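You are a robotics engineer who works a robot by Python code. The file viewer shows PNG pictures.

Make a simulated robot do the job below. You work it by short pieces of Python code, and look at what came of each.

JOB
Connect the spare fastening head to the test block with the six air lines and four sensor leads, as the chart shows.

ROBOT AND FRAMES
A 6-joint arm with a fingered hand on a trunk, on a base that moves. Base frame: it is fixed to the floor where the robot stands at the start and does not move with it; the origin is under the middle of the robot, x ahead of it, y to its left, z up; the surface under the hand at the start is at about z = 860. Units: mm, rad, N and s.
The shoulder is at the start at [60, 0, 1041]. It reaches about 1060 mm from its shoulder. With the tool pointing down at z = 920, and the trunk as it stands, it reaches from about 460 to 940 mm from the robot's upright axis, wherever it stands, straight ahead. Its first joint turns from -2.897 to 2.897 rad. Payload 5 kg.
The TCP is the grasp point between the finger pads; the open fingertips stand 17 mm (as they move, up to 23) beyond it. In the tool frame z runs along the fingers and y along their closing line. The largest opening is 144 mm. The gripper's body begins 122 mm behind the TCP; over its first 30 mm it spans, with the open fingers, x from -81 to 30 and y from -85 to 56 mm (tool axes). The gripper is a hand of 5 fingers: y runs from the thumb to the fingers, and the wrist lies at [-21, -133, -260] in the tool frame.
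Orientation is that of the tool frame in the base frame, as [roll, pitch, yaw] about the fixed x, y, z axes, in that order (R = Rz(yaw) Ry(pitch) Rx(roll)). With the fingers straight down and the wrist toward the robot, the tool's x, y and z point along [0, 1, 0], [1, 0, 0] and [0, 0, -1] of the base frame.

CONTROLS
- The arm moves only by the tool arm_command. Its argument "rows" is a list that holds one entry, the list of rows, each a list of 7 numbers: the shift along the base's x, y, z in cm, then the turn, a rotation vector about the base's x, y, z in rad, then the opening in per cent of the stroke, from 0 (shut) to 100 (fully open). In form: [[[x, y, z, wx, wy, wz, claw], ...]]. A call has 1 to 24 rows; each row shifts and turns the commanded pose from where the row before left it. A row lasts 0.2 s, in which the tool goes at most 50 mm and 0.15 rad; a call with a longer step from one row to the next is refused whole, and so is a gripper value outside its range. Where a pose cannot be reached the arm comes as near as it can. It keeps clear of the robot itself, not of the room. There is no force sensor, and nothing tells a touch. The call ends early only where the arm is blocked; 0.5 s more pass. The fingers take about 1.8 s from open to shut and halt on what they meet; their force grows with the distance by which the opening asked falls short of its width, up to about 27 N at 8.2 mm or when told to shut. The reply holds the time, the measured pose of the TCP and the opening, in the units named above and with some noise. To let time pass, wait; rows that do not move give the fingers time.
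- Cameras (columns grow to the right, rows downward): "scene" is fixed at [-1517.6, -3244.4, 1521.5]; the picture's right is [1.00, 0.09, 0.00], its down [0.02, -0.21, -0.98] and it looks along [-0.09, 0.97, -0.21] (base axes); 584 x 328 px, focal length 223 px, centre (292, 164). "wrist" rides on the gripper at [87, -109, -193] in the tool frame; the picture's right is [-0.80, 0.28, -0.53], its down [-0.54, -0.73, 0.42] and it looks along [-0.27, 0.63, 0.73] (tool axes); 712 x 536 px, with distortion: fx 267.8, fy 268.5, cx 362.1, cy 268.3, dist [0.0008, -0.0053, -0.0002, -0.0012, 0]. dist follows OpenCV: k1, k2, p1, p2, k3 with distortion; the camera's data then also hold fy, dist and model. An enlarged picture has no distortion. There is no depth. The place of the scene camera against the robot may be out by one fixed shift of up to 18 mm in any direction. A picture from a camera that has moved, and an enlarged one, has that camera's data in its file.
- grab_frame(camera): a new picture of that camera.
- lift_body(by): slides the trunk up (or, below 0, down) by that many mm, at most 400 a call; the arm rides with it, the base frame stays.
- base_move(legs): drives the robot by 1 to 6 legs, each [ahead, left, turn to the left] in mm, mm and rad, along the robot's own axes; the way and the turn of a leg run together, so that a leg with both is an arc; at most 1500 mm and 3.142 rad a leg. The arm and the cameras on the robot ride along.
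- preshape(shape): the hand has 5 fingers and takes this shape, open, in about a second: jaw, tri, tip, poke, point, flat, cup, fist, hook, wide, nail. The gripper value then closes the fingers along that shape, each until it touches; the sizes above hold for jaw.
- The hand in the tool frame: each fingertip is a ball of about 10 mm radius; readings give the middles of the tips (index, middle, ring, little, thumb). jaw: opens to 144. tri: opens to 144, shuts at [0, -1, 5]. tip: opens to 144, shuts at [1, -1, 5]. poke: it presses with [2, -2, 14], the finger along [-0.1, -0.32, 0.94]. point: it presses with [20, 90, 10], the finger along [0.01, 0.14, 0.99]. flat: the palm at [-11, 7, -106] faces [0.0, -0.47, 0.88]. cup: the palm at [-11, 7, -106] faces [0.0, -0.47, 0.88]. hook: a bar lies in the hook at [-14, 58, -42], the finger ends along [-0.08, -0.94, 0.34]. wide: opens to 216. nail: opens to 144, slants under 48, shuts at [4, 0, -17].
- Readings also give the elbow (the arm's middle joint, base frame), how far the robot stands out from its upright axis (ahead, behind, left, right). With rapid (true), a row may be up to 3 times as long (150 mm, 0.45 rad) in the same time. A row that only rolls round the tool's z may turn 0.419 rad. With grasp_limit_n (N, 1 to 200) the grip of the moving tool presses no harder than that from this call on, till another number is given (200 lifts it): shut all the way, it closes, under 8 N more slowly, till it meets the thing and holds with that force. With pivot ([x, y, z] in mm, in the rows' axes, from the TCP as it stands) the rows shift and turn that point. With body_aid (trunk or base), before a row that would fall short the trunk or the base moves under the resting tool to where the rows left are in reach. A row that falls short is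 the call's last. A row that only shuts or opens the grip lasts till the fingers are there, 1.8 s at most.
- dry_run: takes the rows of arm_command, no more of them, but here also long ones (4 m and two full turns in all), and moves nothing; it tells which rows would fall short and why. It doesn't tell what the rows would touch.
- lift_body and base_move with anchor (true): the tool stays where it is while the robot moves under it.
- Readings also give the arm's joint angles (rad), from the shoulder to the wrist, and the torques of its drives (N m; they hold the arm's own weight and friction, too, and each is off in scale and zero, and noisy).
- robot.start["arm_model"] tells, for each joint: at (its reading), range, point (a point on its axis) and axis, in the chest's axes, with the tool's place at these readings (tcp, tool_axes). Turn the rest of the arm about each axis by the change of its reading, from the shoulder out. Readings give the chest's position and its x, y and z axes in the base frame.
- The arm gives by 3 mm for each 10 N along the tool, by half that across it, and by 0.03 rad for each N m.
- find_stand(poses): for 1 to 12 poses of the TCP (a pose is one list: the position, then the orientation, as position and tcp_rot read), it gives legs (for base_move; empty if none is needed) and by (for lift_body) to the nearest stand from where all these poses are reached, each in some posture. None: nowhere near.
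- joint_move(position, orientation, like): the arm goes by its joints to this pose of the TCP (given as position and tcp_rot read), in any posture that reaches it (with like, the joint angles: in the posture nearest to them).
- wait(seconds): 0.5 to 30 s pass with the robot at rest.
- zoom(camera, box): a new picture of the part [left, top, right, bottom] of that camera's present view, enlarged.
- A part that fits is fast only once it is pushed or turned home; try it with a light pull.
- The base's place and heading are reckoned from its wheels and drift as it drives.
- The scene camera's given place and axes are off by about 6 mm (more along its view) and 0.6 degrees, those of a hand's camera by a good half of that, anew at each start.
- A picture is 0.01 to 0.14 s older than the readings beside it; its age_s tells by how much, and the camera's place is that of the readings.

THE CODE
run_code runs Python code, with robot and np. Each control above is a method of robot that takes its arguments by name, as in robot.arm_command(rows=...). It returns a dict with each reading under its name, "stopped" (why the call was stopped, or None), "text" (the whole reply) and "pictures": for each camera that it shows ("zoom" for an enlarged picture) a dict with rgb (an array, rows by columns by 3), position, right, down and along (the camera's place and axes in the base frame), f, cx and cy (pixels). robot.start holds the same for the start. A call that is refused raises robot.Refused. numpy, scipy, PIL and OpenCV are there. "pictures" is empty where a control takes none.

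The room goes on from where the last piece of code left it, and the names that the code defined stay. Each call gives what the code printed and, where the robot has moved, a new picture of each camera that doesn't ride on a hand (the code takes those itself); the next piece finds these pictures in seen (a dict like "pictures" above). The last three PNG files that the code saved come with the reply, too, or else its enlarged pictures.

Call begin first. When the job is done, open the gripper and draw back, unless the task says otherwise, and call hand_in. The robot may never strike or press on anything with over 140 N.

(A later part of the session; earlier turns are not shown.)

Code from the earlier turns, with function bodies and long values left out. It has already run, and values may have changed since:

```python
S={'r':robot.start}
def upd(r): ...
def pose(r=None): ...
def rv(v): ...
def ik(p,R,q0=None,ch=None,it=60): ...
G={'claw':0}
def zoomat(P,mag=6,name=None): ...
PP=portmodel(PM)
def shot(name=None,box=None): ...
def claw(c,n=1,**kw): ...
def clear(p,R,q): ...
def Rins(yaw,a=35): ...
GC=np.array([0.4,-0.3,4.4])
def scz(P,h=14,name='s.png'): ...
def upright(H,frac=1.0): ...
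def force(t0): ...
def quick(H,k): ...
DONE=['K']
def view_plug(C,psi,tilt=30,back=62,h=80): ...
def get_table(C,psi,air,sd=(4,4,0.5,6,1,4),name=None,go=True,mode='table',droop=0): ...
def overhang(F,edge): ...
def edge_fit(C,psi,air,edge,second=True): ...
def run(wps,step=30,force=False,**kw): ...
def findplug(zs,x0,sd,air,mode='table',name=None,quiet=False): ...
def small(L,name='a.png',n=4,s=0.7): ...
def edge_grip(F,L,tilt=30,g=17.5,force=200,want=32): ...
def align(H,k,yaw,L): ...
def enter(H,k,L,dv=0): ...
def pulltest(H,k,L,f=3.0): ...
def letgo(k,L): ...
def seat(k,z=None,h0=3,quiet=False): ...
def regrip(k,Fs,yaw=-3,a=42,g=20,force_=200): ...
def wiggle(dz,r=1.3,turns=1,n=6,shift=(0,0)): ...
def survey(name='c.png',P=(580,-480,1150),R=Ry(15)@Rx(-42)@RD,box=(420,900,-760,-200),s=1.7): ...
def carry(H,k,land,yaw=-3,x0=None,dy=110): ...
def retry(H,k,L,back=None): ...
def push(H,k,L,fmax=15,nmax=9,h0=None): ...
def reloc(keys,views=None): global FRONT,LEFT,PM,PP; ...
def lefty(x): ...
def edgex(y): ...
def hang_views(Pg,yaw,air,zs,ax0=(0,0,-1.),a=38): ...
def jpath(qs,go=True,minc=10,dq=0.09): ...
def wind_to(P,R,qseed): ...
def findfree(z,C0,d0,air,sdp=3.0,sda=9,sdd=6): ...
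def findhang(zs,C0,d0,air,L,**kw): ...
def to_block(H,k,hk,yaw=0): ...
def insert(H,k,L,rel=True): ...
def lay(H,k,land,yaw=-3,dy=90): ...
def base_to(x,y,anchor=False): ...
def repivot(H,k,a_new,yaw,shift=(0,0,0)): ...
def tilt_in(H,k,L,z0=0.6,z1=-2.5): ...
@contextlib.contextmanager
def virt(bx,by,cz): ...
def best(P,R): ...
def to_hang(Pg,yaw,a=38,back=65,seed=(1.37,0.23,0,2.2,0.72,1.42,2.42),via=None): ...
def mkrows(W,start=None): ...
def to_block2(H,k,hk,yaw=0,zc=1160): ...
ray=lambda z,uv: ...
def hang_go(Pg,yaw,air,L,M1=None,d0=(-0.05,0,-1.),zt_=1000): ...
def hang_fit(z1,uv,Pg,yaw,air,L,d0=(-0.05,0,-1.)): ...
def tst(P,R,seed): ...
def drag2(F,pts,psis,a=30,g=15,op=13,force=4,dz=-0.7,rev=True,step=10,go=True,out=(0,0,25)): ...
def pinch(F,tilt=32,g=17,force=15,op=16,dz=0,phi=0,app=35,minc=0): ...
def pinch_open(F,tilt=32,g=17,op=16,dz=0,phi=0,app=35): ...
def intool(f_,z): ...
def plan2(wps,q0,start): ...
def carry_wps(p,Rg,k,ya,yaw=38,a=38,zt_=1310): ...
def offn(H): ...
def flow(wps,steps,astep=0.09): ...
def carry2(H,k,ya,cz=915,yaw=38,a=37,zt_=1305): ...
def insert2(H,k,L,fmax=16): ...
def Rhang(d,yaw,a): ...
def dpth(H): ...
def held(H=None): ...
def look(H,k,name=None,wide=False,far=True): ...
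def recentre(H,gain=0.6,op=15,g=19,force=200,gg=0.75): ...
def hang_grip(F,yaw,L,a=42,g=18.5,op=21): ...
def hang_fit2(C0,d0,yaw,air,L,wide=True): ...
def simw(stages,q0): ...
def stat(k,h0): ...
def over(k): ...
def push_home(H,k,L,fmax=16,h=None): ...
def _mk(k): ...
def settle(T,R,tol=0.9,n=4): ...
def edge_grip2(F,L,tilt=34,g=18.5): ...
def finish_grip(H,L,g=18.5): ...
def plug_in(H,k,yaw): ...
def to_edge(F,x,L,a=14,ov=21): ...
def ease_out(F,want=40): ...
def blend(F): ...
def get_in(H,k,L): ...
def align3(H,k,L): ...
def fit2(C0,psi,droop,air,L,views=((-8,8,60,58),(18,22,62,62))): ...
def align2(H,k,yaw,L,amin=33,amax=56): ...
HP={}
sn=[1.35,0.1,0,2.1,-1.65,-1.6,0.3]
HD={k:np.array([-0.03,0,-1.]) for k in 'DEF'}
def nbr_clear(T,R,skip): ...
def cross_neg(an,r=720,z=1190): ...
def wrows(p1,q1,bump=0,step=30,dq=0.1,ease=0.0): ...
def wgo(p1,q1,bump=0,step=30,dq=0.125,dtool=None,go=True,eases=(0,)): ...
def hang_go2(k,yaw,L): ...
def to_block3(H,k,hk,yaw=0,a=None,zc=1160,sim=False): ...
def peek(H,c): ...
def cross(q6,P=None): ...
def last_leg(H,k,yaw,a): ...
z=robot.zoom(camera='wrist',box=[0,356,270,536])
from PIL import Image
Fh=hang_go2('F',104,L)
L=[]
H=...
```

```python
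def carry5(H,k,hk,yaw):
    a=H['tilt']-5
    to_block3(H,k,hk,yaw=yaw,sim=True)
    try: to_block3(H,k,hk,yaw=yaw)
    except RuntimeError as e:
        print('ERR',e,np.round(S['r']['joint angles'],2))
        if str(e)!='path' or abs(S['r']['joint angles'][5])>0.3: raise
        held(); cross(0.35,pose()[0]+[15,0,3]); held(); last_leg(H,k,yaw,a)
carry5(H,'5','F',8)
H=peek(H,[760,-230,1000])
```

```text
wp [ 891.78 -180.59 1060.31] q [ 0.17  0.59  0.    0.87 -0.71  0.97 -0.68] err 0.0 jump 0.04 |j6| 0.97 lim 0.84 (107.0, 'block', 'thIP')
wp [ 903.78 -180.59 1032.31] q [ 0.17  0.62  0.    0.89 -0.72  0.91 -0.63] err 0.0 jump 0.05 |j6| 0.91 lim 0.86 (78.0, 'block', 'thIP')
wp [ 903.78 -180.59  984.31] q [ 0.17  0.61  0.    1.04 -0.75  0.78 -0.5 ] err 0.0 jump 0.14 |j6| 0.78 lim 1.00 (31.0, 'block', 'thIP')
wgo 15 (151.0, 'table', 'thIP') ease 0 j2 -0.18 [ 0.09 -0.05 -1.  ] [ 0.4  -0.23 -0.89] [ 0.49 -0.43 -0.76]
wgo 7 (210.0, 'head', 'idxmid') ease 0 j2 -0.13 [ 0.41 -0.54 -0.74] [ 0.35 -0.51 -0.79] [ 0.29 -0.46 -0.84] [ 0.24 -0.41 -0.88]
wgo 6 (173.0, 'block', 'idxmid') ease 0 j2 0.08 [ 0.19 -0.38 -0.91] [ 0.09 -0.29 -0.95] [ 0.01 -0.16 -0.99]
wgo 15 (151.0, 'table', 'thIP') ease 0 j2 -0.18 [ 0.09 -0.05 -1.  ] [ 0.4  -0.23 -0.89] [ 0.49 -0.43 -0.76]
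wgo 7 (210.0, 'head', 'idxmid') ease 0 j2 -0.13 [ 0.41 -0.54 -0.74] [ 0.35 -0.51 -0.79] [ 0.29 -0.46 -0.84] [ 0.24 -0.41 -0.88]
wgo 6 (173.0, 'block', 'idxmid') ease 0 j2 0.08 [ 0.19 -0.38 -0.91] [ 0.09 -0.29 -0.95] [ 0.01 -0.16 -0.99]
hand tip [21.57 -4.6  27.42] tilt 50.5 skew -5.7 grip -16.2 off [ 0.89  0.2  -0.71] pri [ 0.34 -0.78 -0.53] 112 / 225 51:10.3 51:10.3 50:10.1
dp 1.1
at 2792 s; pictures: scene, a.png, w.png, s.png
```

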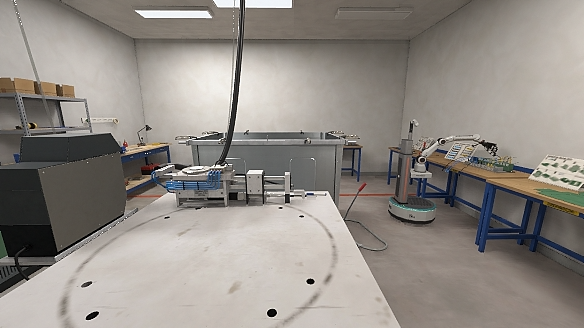

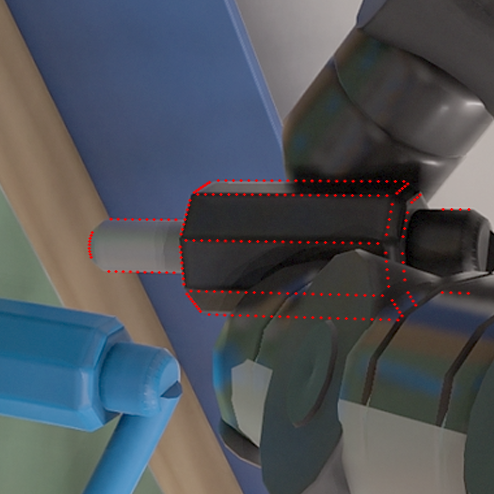

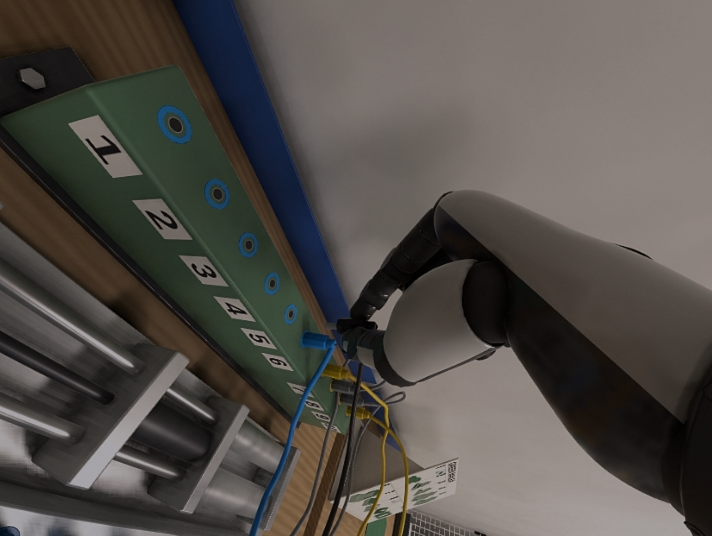

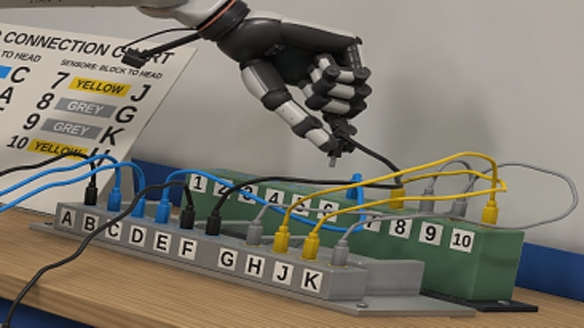

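```python
H,ok=plug_in(H,'5',8); print(ok,DONE)
```

```text
[(27.0, 'block', 'thIP'), (56.0, 'head', 'thIP')]
hand tip [21.43 -4.54 27.81] tilt 50.5 skew -5.9 grip -16.4 off [ 0.65  0.4  -0.48] pri [ 0.67 -0.86 -0.51] 112 / 225 51:8.6 51:8.6 51:8.5
rings [('5', np.float64(1.0)), ('4', np.float64(0.99))] dx [-0.01  0.36 -0.11] [-0.07 -0.02  0.02] res 0.2362502167682231
tip-port [ 0.22 -2.65  8.33] depth 2.18 lat -1.53 lean [-0.35 -0.08]
   dp 0.8 s 8.6
hand tip [21.51 -4.64 27.62] tilt 50.5 skew -5.9 grip -16.3 off [ 0.77  0.32 -0.6 ] pri [ 0.53 -0.88 -0.57] 109 / 225 50:8.7 51:8.5 53:8.4
rings [('5', np.float64(0.9)), ('4', np.float64(1.0))] dx [-0.63  0.46 -0.2 ] [-0.04 -0.06 -0.01] res 0.19359756388429486
tip-port [ 0.02 -0.31  3.43] depth 0.25 lat -0.19 lean [-0.43 -0.04]
   dp 1.0 s 8.7
free [ 905.  -180.5  997.3] 7.2 [ 2.6 12.1  5.6] [  0.3 -16.5   4. ] [ -1.14 -31.03 -18.27  -0.81  -2.38   0.31]
in [ 904.8 -178.9  994.8] 7.1 [ 1.8 12.   5.9] [ -1.4 -16.1   3.9] [ -1.07 -26.65 -14.5   -0.39  -1.45   0.43]
F [ 1.77 -0.45  5.53]
hand tip [18.94 -3.73 29.09] tilt 54.6 skew -4.5 grip -16.4 off [ 1.03  0.32 -0.7 ] pri [ 0.53  0.33 -0.03] 94 / 223 53:8.1 53:8.1 53:8.0
rings [('5', np.float64(0.88)), ('4', np.float64(1.0))] dx [-0.31 -0.09 -0.71] [-0.05 -0.01 -0.02] res 0.654060690231381
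tip-port [ 2.22 -2.92 -0.09] depth 3.66 lat -0.13 lean [ 1.72 -3.99]
   dp 1.2 s 8.1
circled [ 0.94 -0.02  6.17]
hand tip [19.71 -4.55 28.33] tilt 51.1 skew -6.9 grip -16.4 off [ 0.4   0.26 -0.28] pri [ 0.44 -0.61 -0.23] 113 / 225 52:8.5 52:8.5 52:8.5
rings [('5', np.float64(0.89)), ('4', np.float64(1.0))] dx [ 0.09 -0.06 -0.36] [-0.04  0.01  0.01] res 0.5371521605071984
tip-port [ 1.38 -1.98  0.09] depth 2.41 lat -0.20 lean [-0.87 -1.06]
   dp 0.5 s 8.5
in [ 904.  -178.8  992.6] 6.6 [ 1.8 12.   5.9] [  0.6 -16.5   3.3] [ -1.56 -29.93 -17.75  -0.74  -2.58   0.39]
F [-1.29 -0.12  1.22]
hand tip [22.22 -5.39 26.58] tilt 47.4 skew -7.3 grip -16.4 off [ 0.45  0.32 -0.35] pri [ 0.53 -1.36  0.32] 108 / 216 46:8.1 53:7.8 53:7.7
rings [('5', np.float64(0.83)), ('4', np.float64(0.97))] dx [-0.33  0.49 -0.4 ] [-0.07 -0.02 -0.02] res 0.3582094549101755
tip-port [-1.76  2.25 -2.56] depth -2.85 lat 0.08 lean [-1.9   2.75]
   dp 0.6 s 8.1
entered True
gap 9.2 top [ 0.61 -0.16] over [-0.97 -0.31] s 8.1 F [0.06 0.03 3.55] z 991.6
gap 6.4 top [0.56 0.1 ] over [-0.33  1.02] s 8.6 F [ 1.31 -0.    3.67] z 986.8
gap 5.9 top [-0.07  0.65] over [0.99 0.03] s 8.5 F [0.35 1.07 7.63] z 986.7
gap 4.8 top [0.21 0.2 ] over [0.58 0.44] s 8.0 F [ 0.53  0.74 10.19] z 985.5
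gap 1.0 top [-0.57  0.63] over [-1.42 -0.35] s 6.9 F [2.54 0.82 8.32] z 980.8
gap 0.4 top [-0.07  0.07] over [-0.31 -0.26] s 7.2 F [ 0.63  0.39 12.53] z 980.2
pull 981.6:2.4 981.8:0.7 981.9:-2.1 982.1:-5.2
seat 5 gap -0.2 xy [ 0.24 -0.45] lean [1.45 0.68] s 12.1
home True
True ['K', 'J', 'H', '10', 'G', '9', '8', '7', 'F', 'E', 'D', 'C', 'B', 'A', '6', '5']
at 2825 s; pictures: scene, a.png
```

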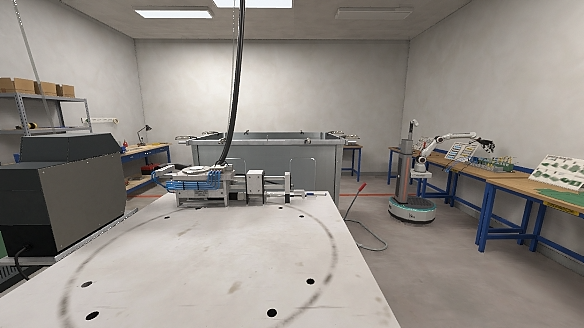

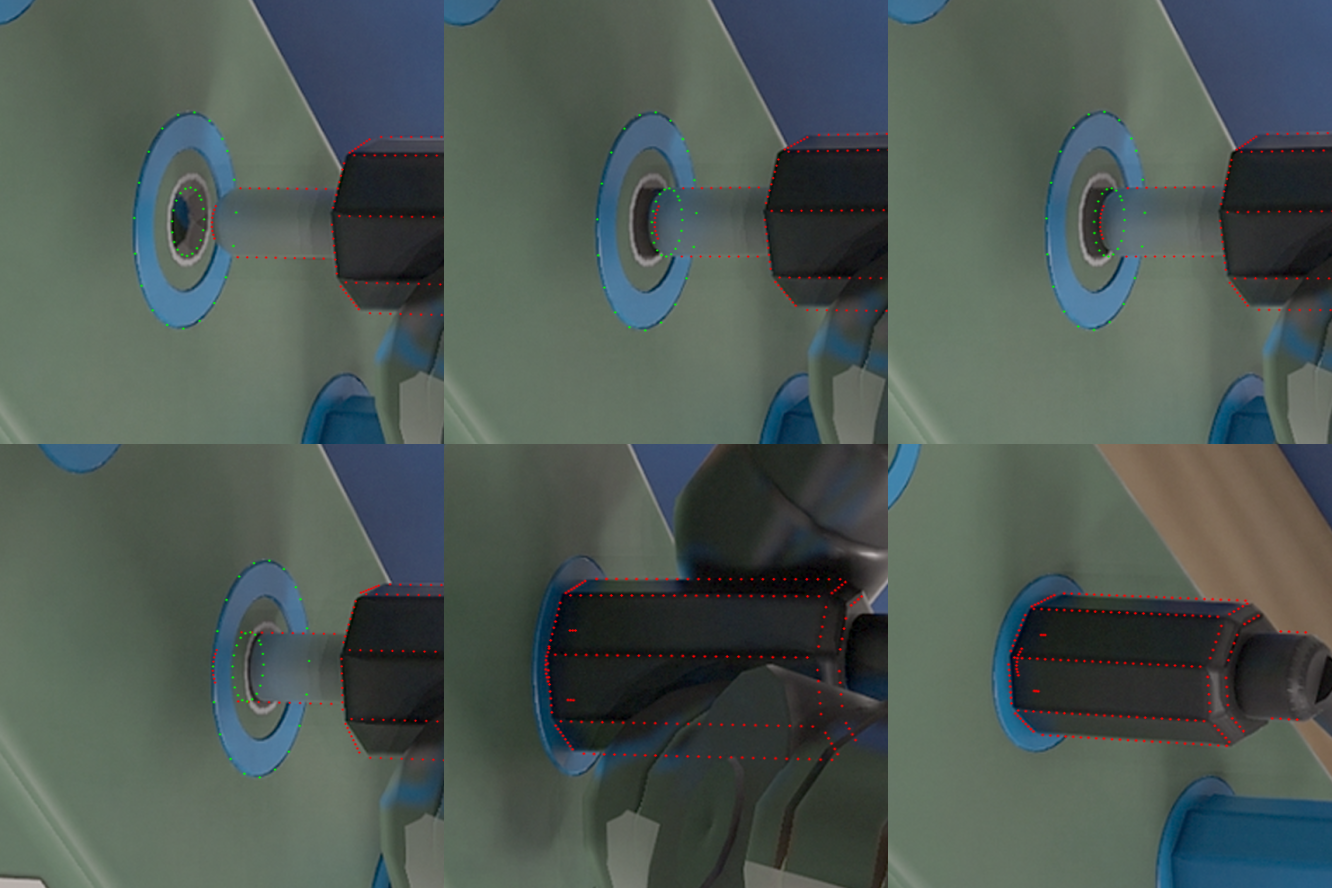

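```python
p,R=G['cmd']; HP.pop('F',None)
run([(p+[-40,30,110],R)]); upd(robot.wait(seconds=0.5))
shot('w.png'); scz(np.array([600,-150,900.]),h=22,name='s.png')
for k in 'BE':
  for yaw in (0,20,40,60,70,80,90,100,110,120,135):
    for a in (36,48):
        R=Rhang(HD[k],yaw,a); T=HP[k]+(14-18.5)*HD[k]-R@GC; q,e=ik(T,R,sn)
        print(k,yaw,a,nbr_clear(T,R,k),clear(T,R,q)[0],np.round(q,2),round(e,1))
```

```text
B 0 36 [(-18, 'A', 'palm'), (27, 'C', 'thumb')] (-21.0, 'table', 'palm') [-0.16 -0.63  0.    2.57 -2.86 -1.04  3.  ] 311.9
B 0 48 [(-30, 'A', 'palm'), (19, 'C', 'litPIP')] (-14.0, 'table', 'idxmcp') [ 0.06 -0.5   0.    2.53 -2.86 -0.95  3.  ] 239.3
B 20 36 [(-3, 'A', 'palm'), (20, 'C', 'thumb')] (-12.0, 'table', 'ringPIP') [ 0.25 -0.74  0.    2.57 -2.86 -0.68  2.51] 215.4
B 20 48 [(-8, 'A', 'palm'), (19, 'C', 'thumb')] (-14.0, 'table', 'idxmcp') [ 0.37 -0.57  0.    2.57 -2.86 -0.72  2.39] 110.4
B 40 36 [(5, 'A', 'idxmid'), (12, 'C', 'thumb')] (-12.0, 'table', 'ringPIP') [ 0.68 -0.76  0.    2.57 -2.47 -0.78  1.3 ] 133.1
B 40 48 [(-2, 'A', 'idxmcp'), (12, 'C', 'thumb')] (-12.0, 'table', 'ringPIP') [ 0.67 -0.53  0.    2.57 -2.51 -0.89  1.49] 15.3
B 60 36 [(-7, 'A', 'idxmid'), (5, 'C', 'thumb')] (-2.0, 'table', 'ringPIP') [ 0.97 -0.48  0.    2.57 -2.08 -1.19  0.76] 25.6
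B 60 48 [(-4, 'A', 'idxmid'), (5, 'C', 'thumb')] (-12.0, 'table', 'ringPIP') [ 0.87 -0.35  0.    2.46 -2.22 -1.24  1.08] 0.0
B 70 36 [(-2, 'A', 'midPIP'), (3, 'C', 'thumb')] (4.0, 'table', 'ringPIP') [ 1.04 -0.34  0.    2.51 -2.02 -1.37  0.66] 0.0
B 70 48 [(-2, 'A', 'idxmid'), (3, 'C', 'thumb')] (-8.0, 'table', 'ringPIP') [ 0.92 -0.24  0.    2.39 -2.15 -1.41  0.97] 0.0
B 80 36 [(1, 'C', 'thumb'), (3, 'A', 'midPIP')] (10.0, 'table', 'ringPIP') [ 1.07 -0.2   0.    2.41 -1.99 -1.55  0.61] 0.0
B 80 48 [(1, 'C', 'thumb'), (2, 'A', 'midPIP')] (-3.0, 'table', 'ringPIP') [ 0.95 -0.12  0.    2.3  -2.1  -1.57  0.89] 0.0
B 90 36 [(0, 'C', 'thumb'), (11, 'A', 'midPIP')] (17.0, 'table', 'ringPIP') [ 1.07 -0.06  0.    2.31 -1.97 -1.71  0.58] 0.0
B 90 48 [(0, 'C', 'thIP'), (6, 'A', 'midPIP')] (3.0, 'table', 'ringPIP') [ 0.95 -0.01  0.    2.21 -2.07 -1.73  0.84] 0.0
B 100 36 [(-2, 'C', 'thIP'), (20, 'A', 'midPIP')] (22.0, 'table', 'litPIP') [ 1.06  0.07  0.    2.21 -1.95 -1.87  0.57] 0.0
B 100 48 [(-7, 'C', 'thIP'), (13, 'A', 'midPIP')] (8.0, 'table', 'litPIP') [ 0.94  0.1   0.    2.12 -2.04 -1.88  0.81] 0.0
B 110 36 [(-8, 'C', 'thIP'), (27, 'A', 'idx')] (25.0, 'table', 'litPIP') [ 1.04  0.19  0.    2.1  -1.92 -2.03  0.58] 0.0
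B 110 48 [(-13, 'C', 'thIP'), (22, 'A', 'midPIP')] (10.0, 'table', 'litPIP') [ 0.92  0.2   0.    2.04 -2.   -2.04  0.8 ] 0.0
B 120 36 [(-12, 'C', 'thIP'), (29, 'A', 'idx')] (27.0, 'table', 'litPIP') [ 1.    0.3   0.    2.   -1.88 -2.2   0.6 ] 0.0
B 120 48 [(-12, 'C', 'thIP'), (27, 'A', 'ringPIP')] (13.0, 'table', 'litPIP') [ 0.89  0.3   0.    1.95 -1.96 -2.2   0.79] 0.0
B 135 36 [(-5, 'C', 'thIP'), (33, 'A', 'idx')] (20.0, 'table', 'thbase') [ 0.94  0.45  0.    1.86 -1.77 -2.48  0.67] 0.0
B 135 48 [(-2, 'C', 'thIP'), (33, 'A', 'idx')] (6.0, 'table', 'thbase') [ 0.84  0.43  0.    1.83 -1.88 -2.45  0.81] 0.0
E 0 36 [(-7, 'C', 'palm'), (23, 'B', 'palm2')] (-24.0, 'table', 'palm') [ 0.74 -0.36  0.    2.57  0.3  -0.46 -1.19] 200.8
E 0 48 [(19, 'C', 'palm'), (54, 'B', 'palm2')] (-14.0, 'table', 'idxmcp') [ 0.85 -0.28  0.    2.57 -0.49 -0.22 -0.49] 89.0
E 20 36 [(5, 'C', 'palm'), (39, 'B', 'palm')] (-8.0, 'table', 'ringPIP') [ 1.11 -0.28  0.    2.57 -0.92 -0.73 -0.33] 159.6
E 20 48 [(27, 'C', 'palm'), (62, 'B', 'palm')] (-12.0, 'table', 'ringPIP') [ 1.12 -0.2   0.    2.57 -1.36 -0.66  0.18] 37.3
E 40 36 [(19, 'C', 'idxmcp'), (58, 'B', 'idxmcp')] (3.0, 'table', 'ringPIP') [ 1.34 -0.04  0.    2.57 -1.31 -1.13 -0.16] 11.9
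E 40 48 [(30, 'C', 'idxmcp'), (69, 'B', 'idxmcp')] (-5.0, 'table', 'ringPIP') [ 1.28 -0.04  0.    2.46 -1.59 -1.06  0.24] 0.0
E 60 36 [(34, 'C', 'idxmcp'), (72, 'B', 'idxmcp')] (17.0, 'table', 'ringPIP') [ 1.42  0.16  0.    2.35 -1.55 -1.44 -0.05] 0.0
E 60 48 [(42, 'C', 'idxmcp'), (78, 'B', 'idxmcp')] (5.0, 'table', 'ringPIP') [ 1.33  0.13  0.    2.25 -1.73 -1.38  0.26] 0.0
E 70 36 [(48, 'C', 'idxmcp'), (85, 'B', 'idxmcp')] (24.0, 'table', 'ringPIP') [ 1.42  0.25  0.    2.22 -1.63 -1.58 -0.01] 0.0
E 70 48 [(52, 'C', 'idxmcp'), (88, 'B', 'idxmcp')] (10.0, 'table', 'litPIP') [ 1.33  0.22  0.    2.14 -1.78 -1.53  0.27] 0.0
E 80 36 [(58, 'C', 'idxmid'), (98, 'B', 'midPIP')] (31.0, 'table', 'ringPIP') [ 1.4   0.34  0.    2.09 -1.68 -1.73  0.03] 0.0
E 80 48 [(58, 'C', 'idxmid'), (99, 'B', 'idxmid')] (13.0, 'table', 'litPIP') [ 1.31  0.3   0.    2.03 -1.82 -1.67  0.28] 0.0
E 90 36 [(62, 'C', 'midPIP'), (102, 'B', 'midPIP')] (36.0, 'table', 'litPIP') [ 1.37  0.42  0.    1.96 -1.72 -1.87  0.08] 0.0
E 90 48 [(63, 'C', 'midPIP'), (102, 'B', 'midPIP')] (17.0, 'table', 'litPIP') [ 1.29  0.38  0.    1.91 -1.85 -1.82  0.29] 0.0
E 100 36 [(68, 'C', 'midPIP'), (108, 'B', 'midPIP')] (40.0, 'table', 'litPIP') [ 1.33  0.51  0.    1.83 -1.74 -2.03  0.12] 0.0
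E 100 48 [(67, 'C', 'midPIP'), (106, 'B', 'midPIP')] (21.0, 'table', 'litPIP') [ 1.26  0.46  0.    1.8  -1.87 -1.96  0.3 ] 0.0
E 110 36 [(76, 'C', 'midPIP'), (115, 'B', 'midPIP')] (44.0, 'table', 'litPIP') [ 1.29  0.59  0.    1.7  -1.74 -2.19  0.17] 0.0
E 110 48 [(72, 'C', 'midPIP'), (111, 'B', 'midPIP')] (25.0, 'table', 'litPIP') [ 1.22  0.53  0.    1.69 -1.88 -2.1   0.31] 0.0
E 120 36 [(85, 'C', 'midPIP'), (124, 'B', 'midPIP')] (41.0, 'table', 'thIP') [ 1.24  0.66  0.    1.57 -1.72 -2.36  0.23] 0.0
E 120 48 [(79, 'C', 'midPIP'), (118, 'B', 'midPIP')] (28.0, 'table', 'litPIP') [ 1.17  0.59  0.    1.58 -1.88 -2.24  0.32] 0.0
E 135 36 [(97, 'C', 'idx'), (136, 'B', 'idx')] (31.0, 'table', 'thbase') [ 1.16  0.77  0.    1.4  -1.64 -2.64  0.35] 0.0
E 135 48 [(91, 'C', 'midPIP'), (131, 'B', 'ringPIP')] (22.0, 'table', 'thbase') [ 1.1   0.68  0.    1.45 -1.88 -2.45  0.34] 0.0
at 2827 s; pictures: scene, w.png, s.png
```

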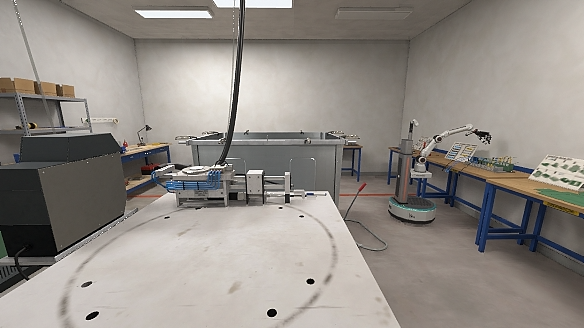

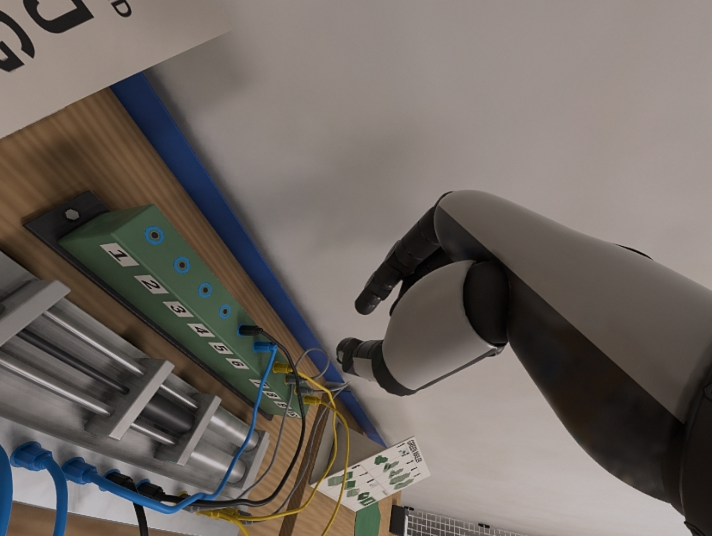

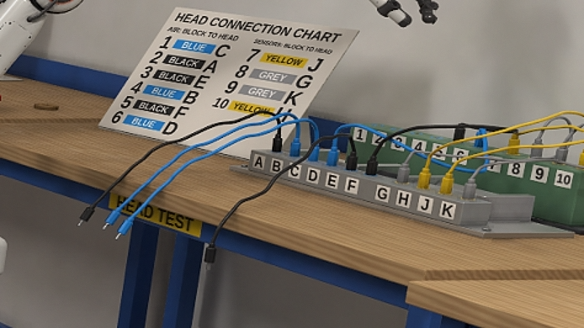

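```python
cz=S['r']['chest position'][2]
for by in (150,220,290):
  with virt(58,by,cz):
    for k in '4321':
        out=[]
        for yaw in (0,10,20,30,40):
            R=Rins(yaw,48); T=PP[k]+[0,0,18]-R@GC; q,e=ik(T,R,[0,0.4,0,1.2,-1.0,0.9,-0.3]); c=clear(T,R,q)[0]
            R2=Rins(yaw,44); T2=PP[k]+[-55,5,165]; q2,e2=ik(T2,R2,[0,0.4,0,1.2,-1.0,0.9,-0.3]); c2=clear(T2,R2,q2)[0]
            out.append('%d: q4 %.2f q6 %.2f e%.0f %s/%s | %.2f %s'%(yaw,q[3],q[5],e,c[0],c[1]+c[2],q2[5],c2[0]))
        print(by,k); print('   '+'\n   '.join(out))
```

```text
150 4
   0: q4 0.93 q6 0.91 e0 28.0/blockthIP | 1.13 165.0
   10: q4 1.05 q6 0.73 e0 29.0/blockthIP | 0.96 168.0
   20: q4 1.12 q6 0.62 e0 30.0/blockthIP | 0.86 168.0
   30: q4 1.15 q6 0.63 e0 30.0/blockthIP | 0.85 170.0
   40: q4 1.13 q6 0.74 e0 30.0/blockthIP | 0.94 172.0
150 3
   0: q4 0.99 q6 0.93 e0 28.0/blockthIP | 1.16 132.0
   10: q4 1.12 q6 0.74 e0 29.0/blockthIP | 0.97 130.0
   20: q4 1.20 q6 0.61 e0 30.0/blockthIP | 0.85 131.0
   30: q4 1.23 q6 0.58 e0 30.0/blockthIP | 0.81 136.0
   40: q4 1.22 q6 0.67 e0 30.0/blockthIP | 0.88 143.0
150 2
   0: q4 1.04 q6 0.96 e0 28.0/blockthIP | 1.20 96.0
   10: q4 1.17 q6 0.76 e0 29.0/blockthIP | 1.00 96.0
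   20: q4 1.25 q6 0.61 e0 30.0/blockthIP | 0.86 99.0
   30: q4 1.29 q6 0.55 e0 30.0/blockthIP | 0.79 106.0
   40: q4 1.30 q6 0.61 e0 30.0/blockthIP | 0.83 114.0
150 1
   0: q4 1.07 q6 1.01 e0 9.0/chartpalm | 1.25 64.0
   10: q4 1.20 q6 0.80 e0 9.0/chartpalm | 1.04 68.0
   20: q4 1.29 q6 0.63 e0 13.0/chartpalm | 0.88 76.0
   30: q4 1.34 q6 0.54 e0 20.0/chartpalm | 0.79 80.0
   40: q4 1.36 q6 0.56 e0 22.0/chartidxmcp | 0.79 82.0
220 4
   0: q4 0.80 q6 0.89 e0 28.0/blockthIP | 1.12 165.0
   10: q4 0.93 q6 0.73 e0 29.0/blockthIP | 0.96 168.0
   20: q4 0.99 q6 0.67 e0 30.0/blockthIP | 0.90 168.0
   30: q4 0.99 q6 0.72 e0 30.0/blockthIP | 0.93 170.0
   40: q4 0.94 q6 0.86 e0 30.0/blockthIP | 1.06 172.0
220 3
   0: q4 0.91 q6 0.88 e0 28.0/blockthIP | 1.11 132.0
   10: q4 1.03 q6 0.72 e0 29.0/blockthIP | 0.95 130.0
   20: q4 1.09 q6 0.63 e0 30.0/blockthIP | 0.86 131.0
   30: q4 1.11 q6 0.66 e0 30.0/blockthIP | 0.87 136.0
   40: q4 1.08 q6 0.78 e0 30.0/blockthIP | 0.98 143.0
220 2
   0: q4 0.99 q6 0.90 e0 28.0/blockthIP | 1.13 96.0
   10: q4 1.11 q6 0.72 e0 29.0/blockthIP | 0.95 96.0
   20: q4 1.18 q6 0.60 e0 30.0/blockthIP | 0.84 99.0
   30: q4 1.20 q6 0.60 e0 30.0/blockthIP | 0.83 106.0
   40: q4 1.18 q6 0.71 e0 30.0/blockthIP | 0.91 114.0
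220 1
   0: q4 1.04 q6 0.93 e0 9.0/chartpalm | 1.16 64.0
   10: q4 1.17 q6 0.73 e0 9.0/chartpalm | 0.97 68.0
   20: q4 1.24 q6 0.60 e0 13.0/chartpalm | 0.84 76.0
   30: q4 1.28 q6 0.56 e0 20.0/chartpalm | 0.80 80.0
   40: q4 1.27 q6 0.64 e0 22.0/chartidxmcp | 0.86 82.0
290 4
   0: q4 0.56 q6 0.95 e0 28.0/blockthIP | 1.21 165.0
   10: q4 0.71 q6 0.81 e0 29.0/blockthIP | 1.04 168.0
   20: q4 0.77 q6 0.78 e0 30.0/blockthIP | 1.00 168.0
   30: q4 0.74 q6 0.87 e0 30.0/blockthIP | 1.08 170.0
   40: q4 0.63 q6 1.05 e0 30.0/blockthIP | 1.25 172.0
290 3
   0: q4 0.75 q6 0.89 e0 28.0/blockthIP | 1.12 132.0
   10: q4 0.88 q6 0.74 e0 29.0/blockthIP | 0.97 130.0
   20: q4 0.93 q6 0.70 e0 30.0/blockthIP | 0.92 131.0
   30: q4 0.92 q6 0.77 e0 30.0/blockthIP | 0.97 136.0
   40: q4 0.86 q6 0.92 e0 30.0/blockthIP | 1.11 143.0
290 2
   0: q4 0.88 q6 0.87 e0 28.0/blockthIP | 1.10 96.0
   10: q4 1.00 q6 0.71 e0 29.0/blockthIP | 0.94 96.0
   20: q4 1.05 q6 0.65 e0 30.0/blockthIP | 0.87 99.0
   30: q4 1.06 q6 0.69 e0 30.0/blockthIP | 0.90 106.0
   40: q4 1.02 q6 0.83 e0 30.0/blockthIP | 1.02 114.0
290 1
   0: q4 0.97 q6 0.87 e0 9.0/chartpalm | 1.10 64.0
   10: q4 1.09 q6 0.70 e0 9.0/chartpalm | 0.94 68.0
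   20: q4 1.15 q6 0.61 e0 13.0/chartpalm | 0.84 76.0
   30: q4 1.17 q6 0.63 e0 20.0/chartpalm | 0.85 80.0
   40: q4 1.14 q6 0.75 e0 22.0/chartidxmcp | 0.95 82.0
at 2827 s; pictures: none, as the robot has not moved
```

```python
with virt(55,225,cz):
  for k,P in (('C',HP['C']),('C',HP['C']+[5,-70,0]),('B',HP['B']),('A',HP['A']),('E',HP['E'])):
    for yaw in (75,90,105):
        R=Rhang(HD[k],yaw,42); T=P+(14-18.5)*HD[k]-R@GC; q,e=ik(T,R,sn)
        print(k,yaw,nbr_clear(T,R,k),clear(T,R,q)[0],np.round(q,2),round(e,1))
print({k:v for k,v in S['r'].items() if 'stand' in k or 'reach' in k or 'out' in k}); print(edgex(225),edgex(-100),pose())
```

```text
C 75 [(-8, 'B', 'ringPIP'), (37, 'A', 'idxmid')] (6.0, 'table', 'ringPIP') [ 1.2   0.23  0.    1.91 -2.09 -1.64  0.73] 0.0
C 90 [(0, 'B', 'ringPIP'), (46, 'A', 'midPIP')] (12.0, 'table', 'litPIP') [ 1.19  0.39  0.    1.72 -2.01 -1.95  0.76] 0.0
C 105 [(3, 'B', 'idx'), (56, 'A', 'midPIP')] (17.0, 'table', 'litPIP') [ 1.16  0.55  0.    1.53 -1.89 -2.29  0.84] 0.0
C 75 [(30, 'E', 'thumb'), (43, 'B', 'idxmid')] (7.0, 'table', 'ringPIP') [ 1.24  0.4   0.    1.67 -2.06 -1.74  0.78] 0.0
C 90 [(25, 'E', 'thIP'), (52, 'B', 'midPIP')] (12.0, 'table', 'litPIP') [ 1.22  0.57  0.    1.45 -1.95 -2.09  0.85] 0.0
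C 105 [(14, 'E', 'thIP'), (62, 'B', 'midPIP')] (17.0, 'table', 'litPIP') [ 1.19  0.74  0.    1.22 -1.73 -2.52  1.03] 0.0
B 75 [(0, 'A', 'midPIP'), (2, 'C', 'thumb')] (1.0, 'table', 'ringPIP') [ 1.16  0.13  0.    2.02 -2.09 -1.6   0.73] 0.0
B 90 [(0, 'C', 'thumb'), (8, 'A', 'midPIP')] (10.0, 'table', 'ringPIP') [ 1.16  0.3   0.    1.85 -2.02 -1.89  0.73] 0.0
B 105 [(-7, 'C', 'thIP'), (22, 'A', 'midPIP')] (16.0, 'table', 'litPIP') [ 1.13  0.46  0.    1.67 -1.92 -2.2   0.79] 0.0
A 75 [(28, 'B', 'thumb'), (63, 'C', 'thIP')] (4.0, 'table', 'ringPIP') [ 1.12 -0.04  0.    2.21 -2.08 -1.55  0.73] 0.0
A 90 [(21, 'B', 'thIP'), (53, 'C', 'thIP')] (14.0, 'table', 'ringPIP') [ 1.12  0.13  0.    2.05 -2.03 -1.82  0.71] 0.0
A 105 [(11, 'B', 'thIP'), (40, 'C', 'thbase')] (20.0, 'table', 'litPIP') [ 1.09  0.3   0.    1.9  -1.97 -2.09  0.72] 0.0
E 75 [(56, 'C', 'idxmcp'), (92, 'B', 'idxmcp')] (21.0, 'table', 'litPIP') [ 1.41  0.6   0.    1.61 -1.7  -1.81  0.35] 0.0
E 90 [(63, 'C', 'midPIP'), (102, 'B', 'midPIP')] (27.0, 'table', 'litPIP') [ 1.38  0.75  0.    1.37 -1.67 -2.11  0.45] 0.0
E 105 [(70, 'C', 'midPIP'), (110, 'B', 'midPIP')] (32.0, 'table', 'litPIP') [ 1.33  0.9   0.    1.1  -1.54 -2.48  0.62] 0.0
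{'stands out': [853.0, 319.0, 319.0, 319.0]}
403.2300280616307 427.008964441907 (array([ 852.8, -105.9, 1176.4]), array([[-0.04,  0.99,  0.16],
       [ 0.77,  0.14, -0.62],
       [-0.64,  0.1 , -0.77]]))
at 2827 s; pictures: none, as the robot has not moved
```

```python
p,R=G['cmd']; base_to(50,225,anchor=True); print(np.round(S['r']['joint angles'],2), pose()[0])
R=Rins(10,45); v1=(PP['4']+[-25,20,120],R)
old=PP['2'].copy()
reloc(['1','2','3','4'],[v1]); print(PP['2']-old)
shot('w.png')
```

```text
base [50.4, 226.9, -0.021] None [ 854.2 -107.4 1175.2]
[ 0.33  0.69  0.    0.43 -0.52  1.24 -1.02] [ 854.2 -107.4 1175.2]
reloc ['1', '2', '3', '4'] shift [1.69 0.13] rot 0.05 res 0.16
[1.67 0.13 0.  ]
at 2832 s; pictures: scene, w.png
```

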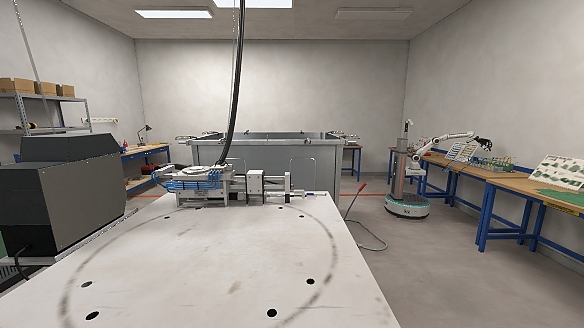

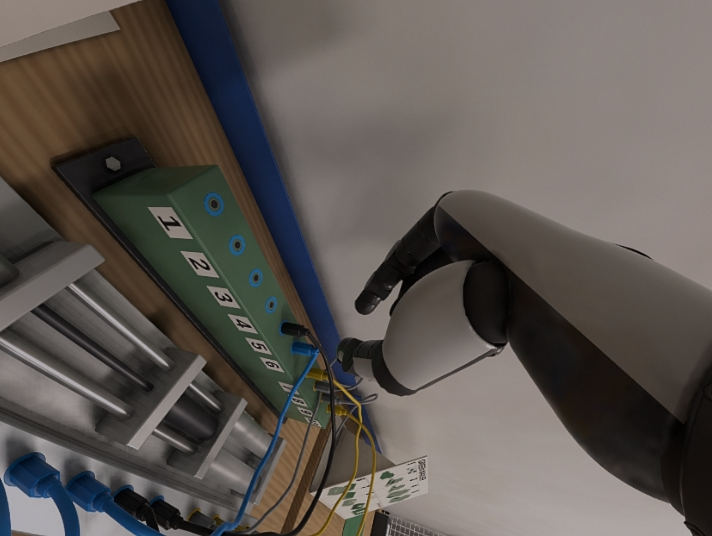

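```python
p,R=G['cmd']; run([(p+[-30,-20,70],R)])
R2=Rhang(HD['C'],108,40); T2=HP['C']-55*R2[:,2]-34*R2[:,0]; print(nbr_clear(T2,R2,''))
L=[]; Fh=hang_go2('C',104,L); small(L,n=2,s=1); shot('w.png')
```

```text
[(14, 'C', 'idx'), (22, 'B', 'idx')]
pre [(18, 'B', 'idx'), (18, 'C', 'idx')] (49.0, 'table', 'thIP')
wgo 8 (180.0, 'chart', 'idxmcp') ease 0 j2 0.03
wgo 8 (210.0, 'chart', 'idxmcp') ease 0 j2 -0.19
wgo 14 (144.0, 'table', 'idxmid') ease 0 j2 -0.29
first [ 382.76 -140.27  784.16] [-0.48 -0.01 -0.88] 15.4
view [ 382.76 -140.27  784.16] [-0.48 -0.01 -0.88] s 15.4
view [ 379.61 -140.94  786.43] [-0.47 -0.01 -0.89] s 15.2
tri [ 377.89 -144.37  790.66] [0.42 0.42] size [ 379.7  -142.46  787.8 ] final [ 378.8  -143.41  789.23] [-0.47 -0.01 -0.88]
at 2848 s; pictures: scene, a.png, w.png
```

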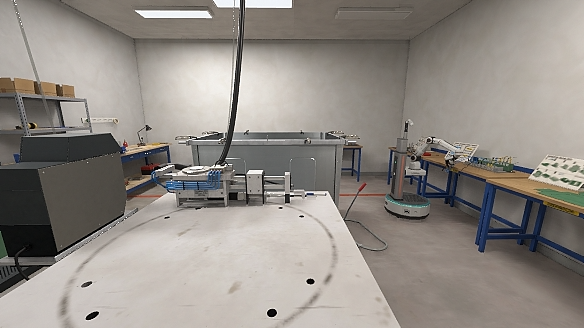

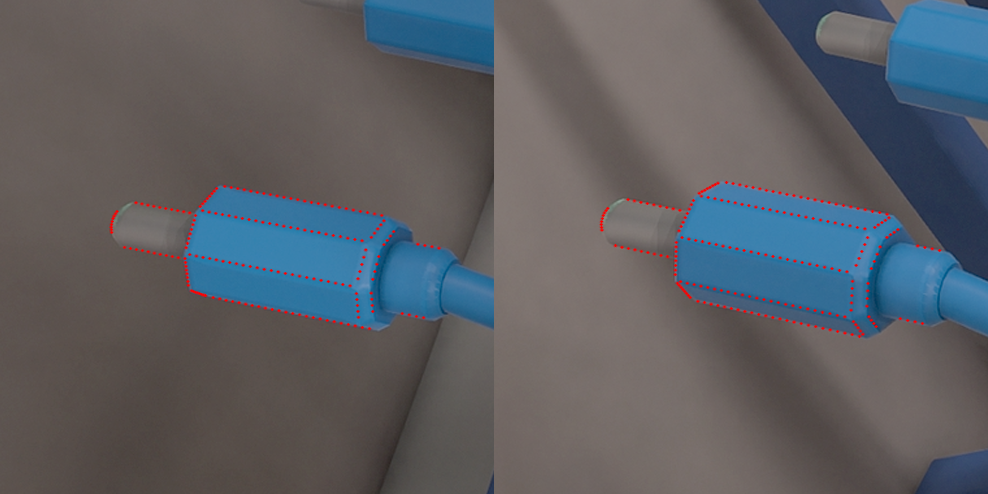

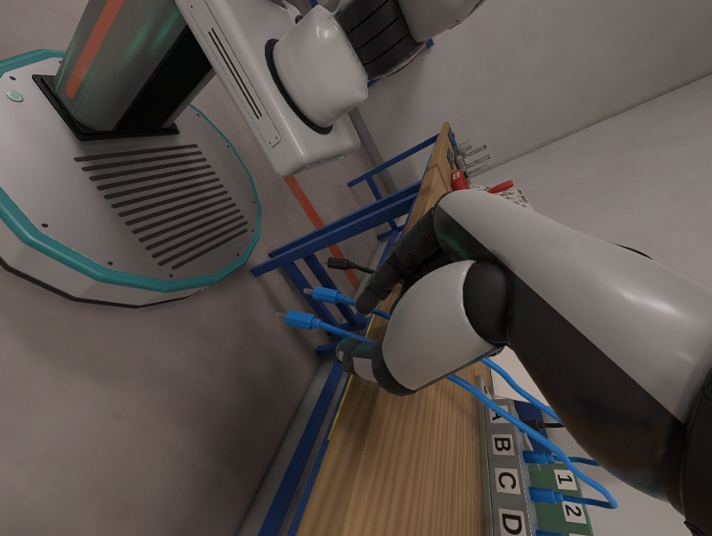

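```python
L=[]
try: H=hang_grip(Fh,104,L,a=40,g=18.5,op=18)
finally:
    small(L,n=3,s=0.9); shot('w.png')
p,R=G['cmd']
for dy in (-60,-75,-90):
    for dyaw in (0,-10,-20):
        R2=rv(np.radians(-dyaw)*HD['C'])@R; T=p+[6,dy,3]; print(dy,dyaw,nbr_clear(T,R2,'C'),clear(T,R2,ik(T,R2)[0])[0])
```

```text
an 10 (22.0, 'table', 'litPIP')
settle 3 [-1.38  0.1   0.  ] cmd [ 1.4  -0.44 -2.03]
shut [ 378.  -144.4  797.6] 11.3 [ 1.7 13.7  5.5] [ -0.2 -17.9   4.2] [ -1.36 -26.25 -11.44   0.81  -0.58   0.28]
hand tip [26.56 -1.74 25.  ] tilt 41.9 skew -1.2 grip -18.5 off [ 1.51  0.67 -1.66] pri [1.12 0.45 0.21] 147 / 227 42:12.4 42:12.4 42:12.3
   dp 2.2
full [ 378.1 -144.4  797.6] 8.7 [ 2.4 12.8  5.8] [  0.7 -15.7   4. ] [ -1.23 -26.2  -11.38   0.79  -0.59   0.3 ]
hand tip [26.66 -2.48 24.98] tilt 41.7 skew -3.4 grip -17.9 off [ 1.17  0.44 -1.28] pri [ 0.74 -0.05 -0.04] 130 / 227 41:12.0 42:12.0 42:11.9
   dp 1.7
-60 0 [(15, 'E', 'thIP'), (59, 'B', 'midPIP')] (21.0, 'table', 'litPIP')
-60 -10 [(20, 'E', 'thIP'), (51, 'B', 'midPIP')] (18.0, 'table', 'litPIP')
-60 -20 [(27, 'E', 'thIP'), (43, 'B', 'midPIP')] (15.0, 'table', 'litPIP')
-75 0 [(5, 'E', 'thIP'), (73, 'B', 'midPIP')] (22.0, 'table', 'litPIP')
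-75 -10 [(12, 'E', 'thIP'), (65, 'B', 'midPIP')] (19.0, 'table', 'litPIP')
-75 -20 [(20, 'E', 'thIP'), (58, 'B', 'midPIP')] (16.0, 'table', 'litPIP')
-90 0 [(4, 'E', 'thIP'), (87, 'B', 'midPIP')] (23.0, 'table', 'litPIP')
-90 -10 [(8, 'E', 'thumb'), (79, 'B', 'midPIP')] (20.0, 'table', 'litPIP')
-90 -20 [(10, 'E', 'thumb'), (72, 'B', 'midPIP')] (16.0, 'table', 'litPIP')
at 2859 s; pictures: scene, a.png, w.png
```

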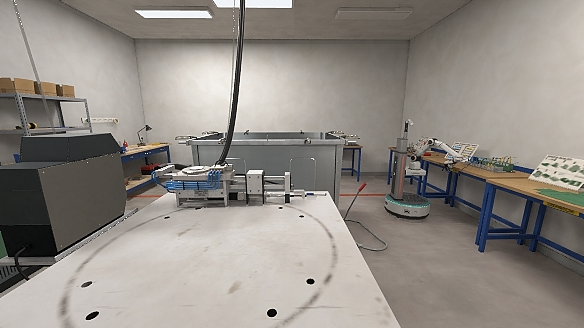

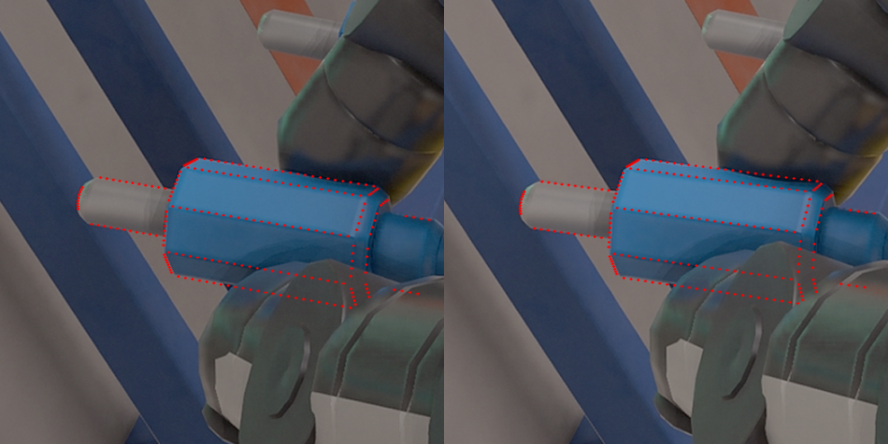

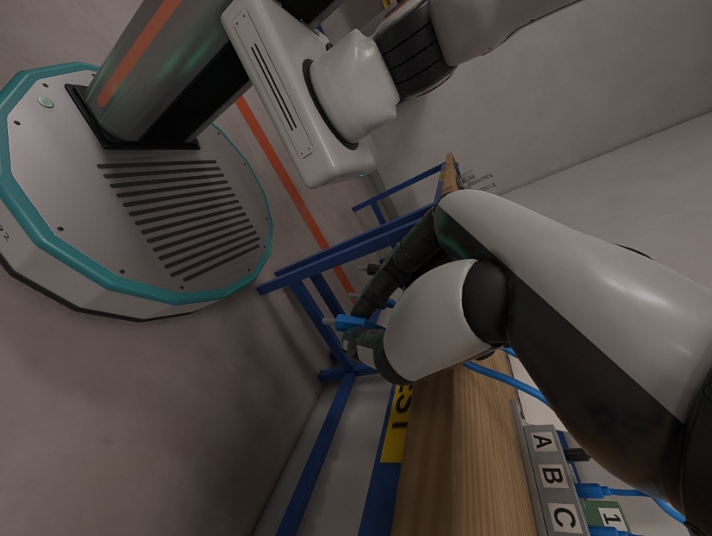

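```python
p,R=G['cmd']; d=HD['C']
R2=rv(np.radians(22)*d)@R; T=p+[7,-72,2]
print(nbr_clear(T,R2,'C'))
run([(p+[-5,-5,45],R),(T+[-5,-4,45],R2),(T,R2)],step=12); upd(robot.wait(seconds=0.7)); held()
claw(18,grasp_limit_n=5); upd(robot.wait(seconds=0.7))
back=np.cross(R2[:,1],d); back*=-np.sign(back@R2[:,2])
print(back,nbr_clear(T+back*22,R2,'C'),nbr_clear(T+back*22-50*d,R2,'C'))
run([(T+back*22,R2),(T+back*24-50*d+[-10,0,0],R2)],step=10); upd(robot.wait(seconds=1.0))
shot('w.png'); scz(np.array([420,-150,830.]),h=12,name='s.png')
za=zoomat(HP['C']+[7,-72,0],6); f_=findfree(za,HP['C']+[7,-72,0],d,True,sdp=6,sda=10,sdd=10); print(f_['C'],f_['M'][:,2],f_['s']); small([f_['im']],n=1,s=1)
```

```text
[(21, 'E', 'thIP'), (53, 'B', 'midPIP')]
[-0.88 -0.03  0.47] [(37, 'E', 'thumb'), (62, 'B', 'midPIP')] [(30, 'E', 'thumb'), (69, 'B', 'midPIP')]
[ 383.53 -221.69  791.97] [-0.48 -0.12 -0.87] 18.277994487837457
at 2870 s; pictures: scene, w.png, s.png, a.png
```

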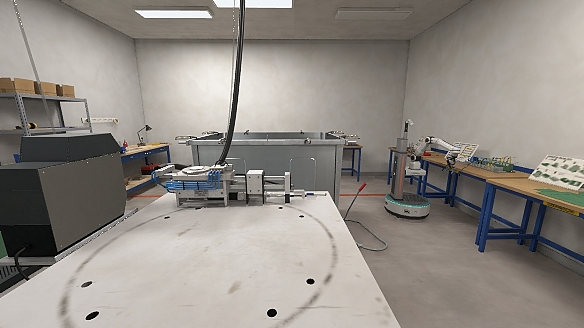

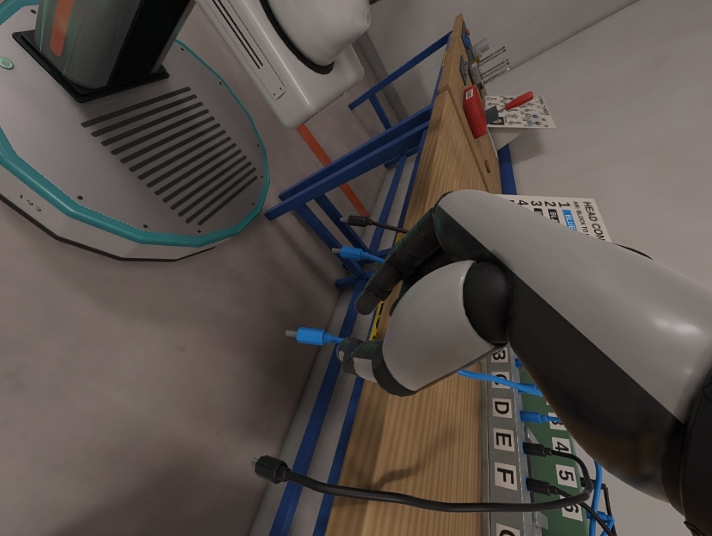

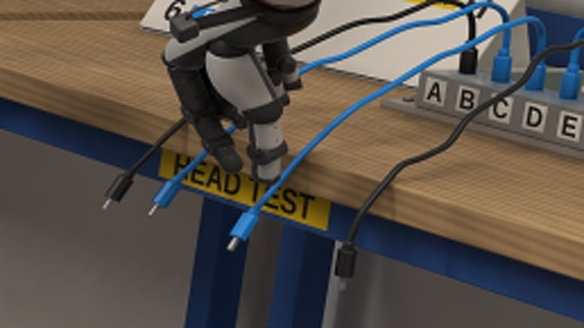

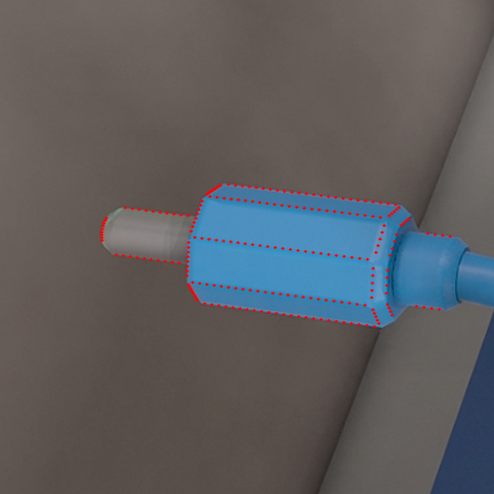

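```python
HP['C']=f_['C']+[-2,-2,3]; HD['C']=f_['M'][:,2]
p,R=G['cmd']; run([(p+[-15,0,70],R)])
for yaw in (90,100,110):
    for a in (42,48):
        R=Rhang(HD['B'],yaw,a); T=HP['B']+(14-18.5)*HD['B']-R@GC; q,e=ik(T,R,sn)
        print(yaw,a,nbr_clear(T,R,'B'),clear(T,R,q)[0],np.round(q,2),round(e,1))
L=[]; Fh=hang_go2('B',104,L); small(L,n=2,s=1); shot('w.png')
```

```text
90 42 [(9, 'A', 'midPIP'), (61, 'C', 'thIP')] (11.0, 'table', 'ringPIP') [ 1.15  0.29  0.    1.85 -2.02 -1.89  0.74] 0.0
90 48 [(6, 'A', 'midPIP'), (61, 'C', 'thbase')] (4.0, 'table', 'ringPIP') [ 1.1   0.32  0.    1.8  -2.06 -1.91  0.87] 0.0
100 42 [(17, 'A', 'midPIP'), (50, 'C', 'thbase')] (15.0, 'table', 'litPIP') [ 1.13  0.4   0.    1.73 -1.96 -2.09  0.77] 0.0
100 48 [(14, 'A', 'midPIP'), (47, 'C', 'thbase')] (8.0, 'table', 'litPIP') [ 1.08  0.42  0.    1.69 -2.   -2.11  0.88] 0.0
110 42 [(27, 'A', 'midPIP'), (35, 'C', 'thbase')] (18.0, 'table', 'litPIP') [ 1.1   0.5   0.    1.61 -1.87 -2.31  0.82] 0.0
110 48 [(22, 'A', 'midPIP'), (33, 'C', 'thbase')] (11.0, 'table', 'litPIP') [ 1.06  0.51  0.    1.58 -1.92 -2.32  0.92] 0.0
pre [(16, 'B', 'idx'), (36, 'A', 'idx')] (44.0, 'table', 'thIP')
wgo 5 (130.0, 'table', 'thIP') ease 0 j2 -0.04
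first [ 382.21 -101.42  793.6 ] [-0.5   0.02 -0.87] 15.6
view [ 382.21 -101.42  793.6 ] [-0.5   0.02 -0.87] s 15.6
view [382.   -99.86 792.69] [-0.48  0.02 -0.87] s 14.5
tri [ 380.41 -102.98  796.06] [0.09 0.09] size [ 380.6  -102.58  795.67] final [ 380.51 -102.78  795.87] [-0.49  0.02 -0.87]
at 2878 s; pictures: scene, a.png, w.png
```

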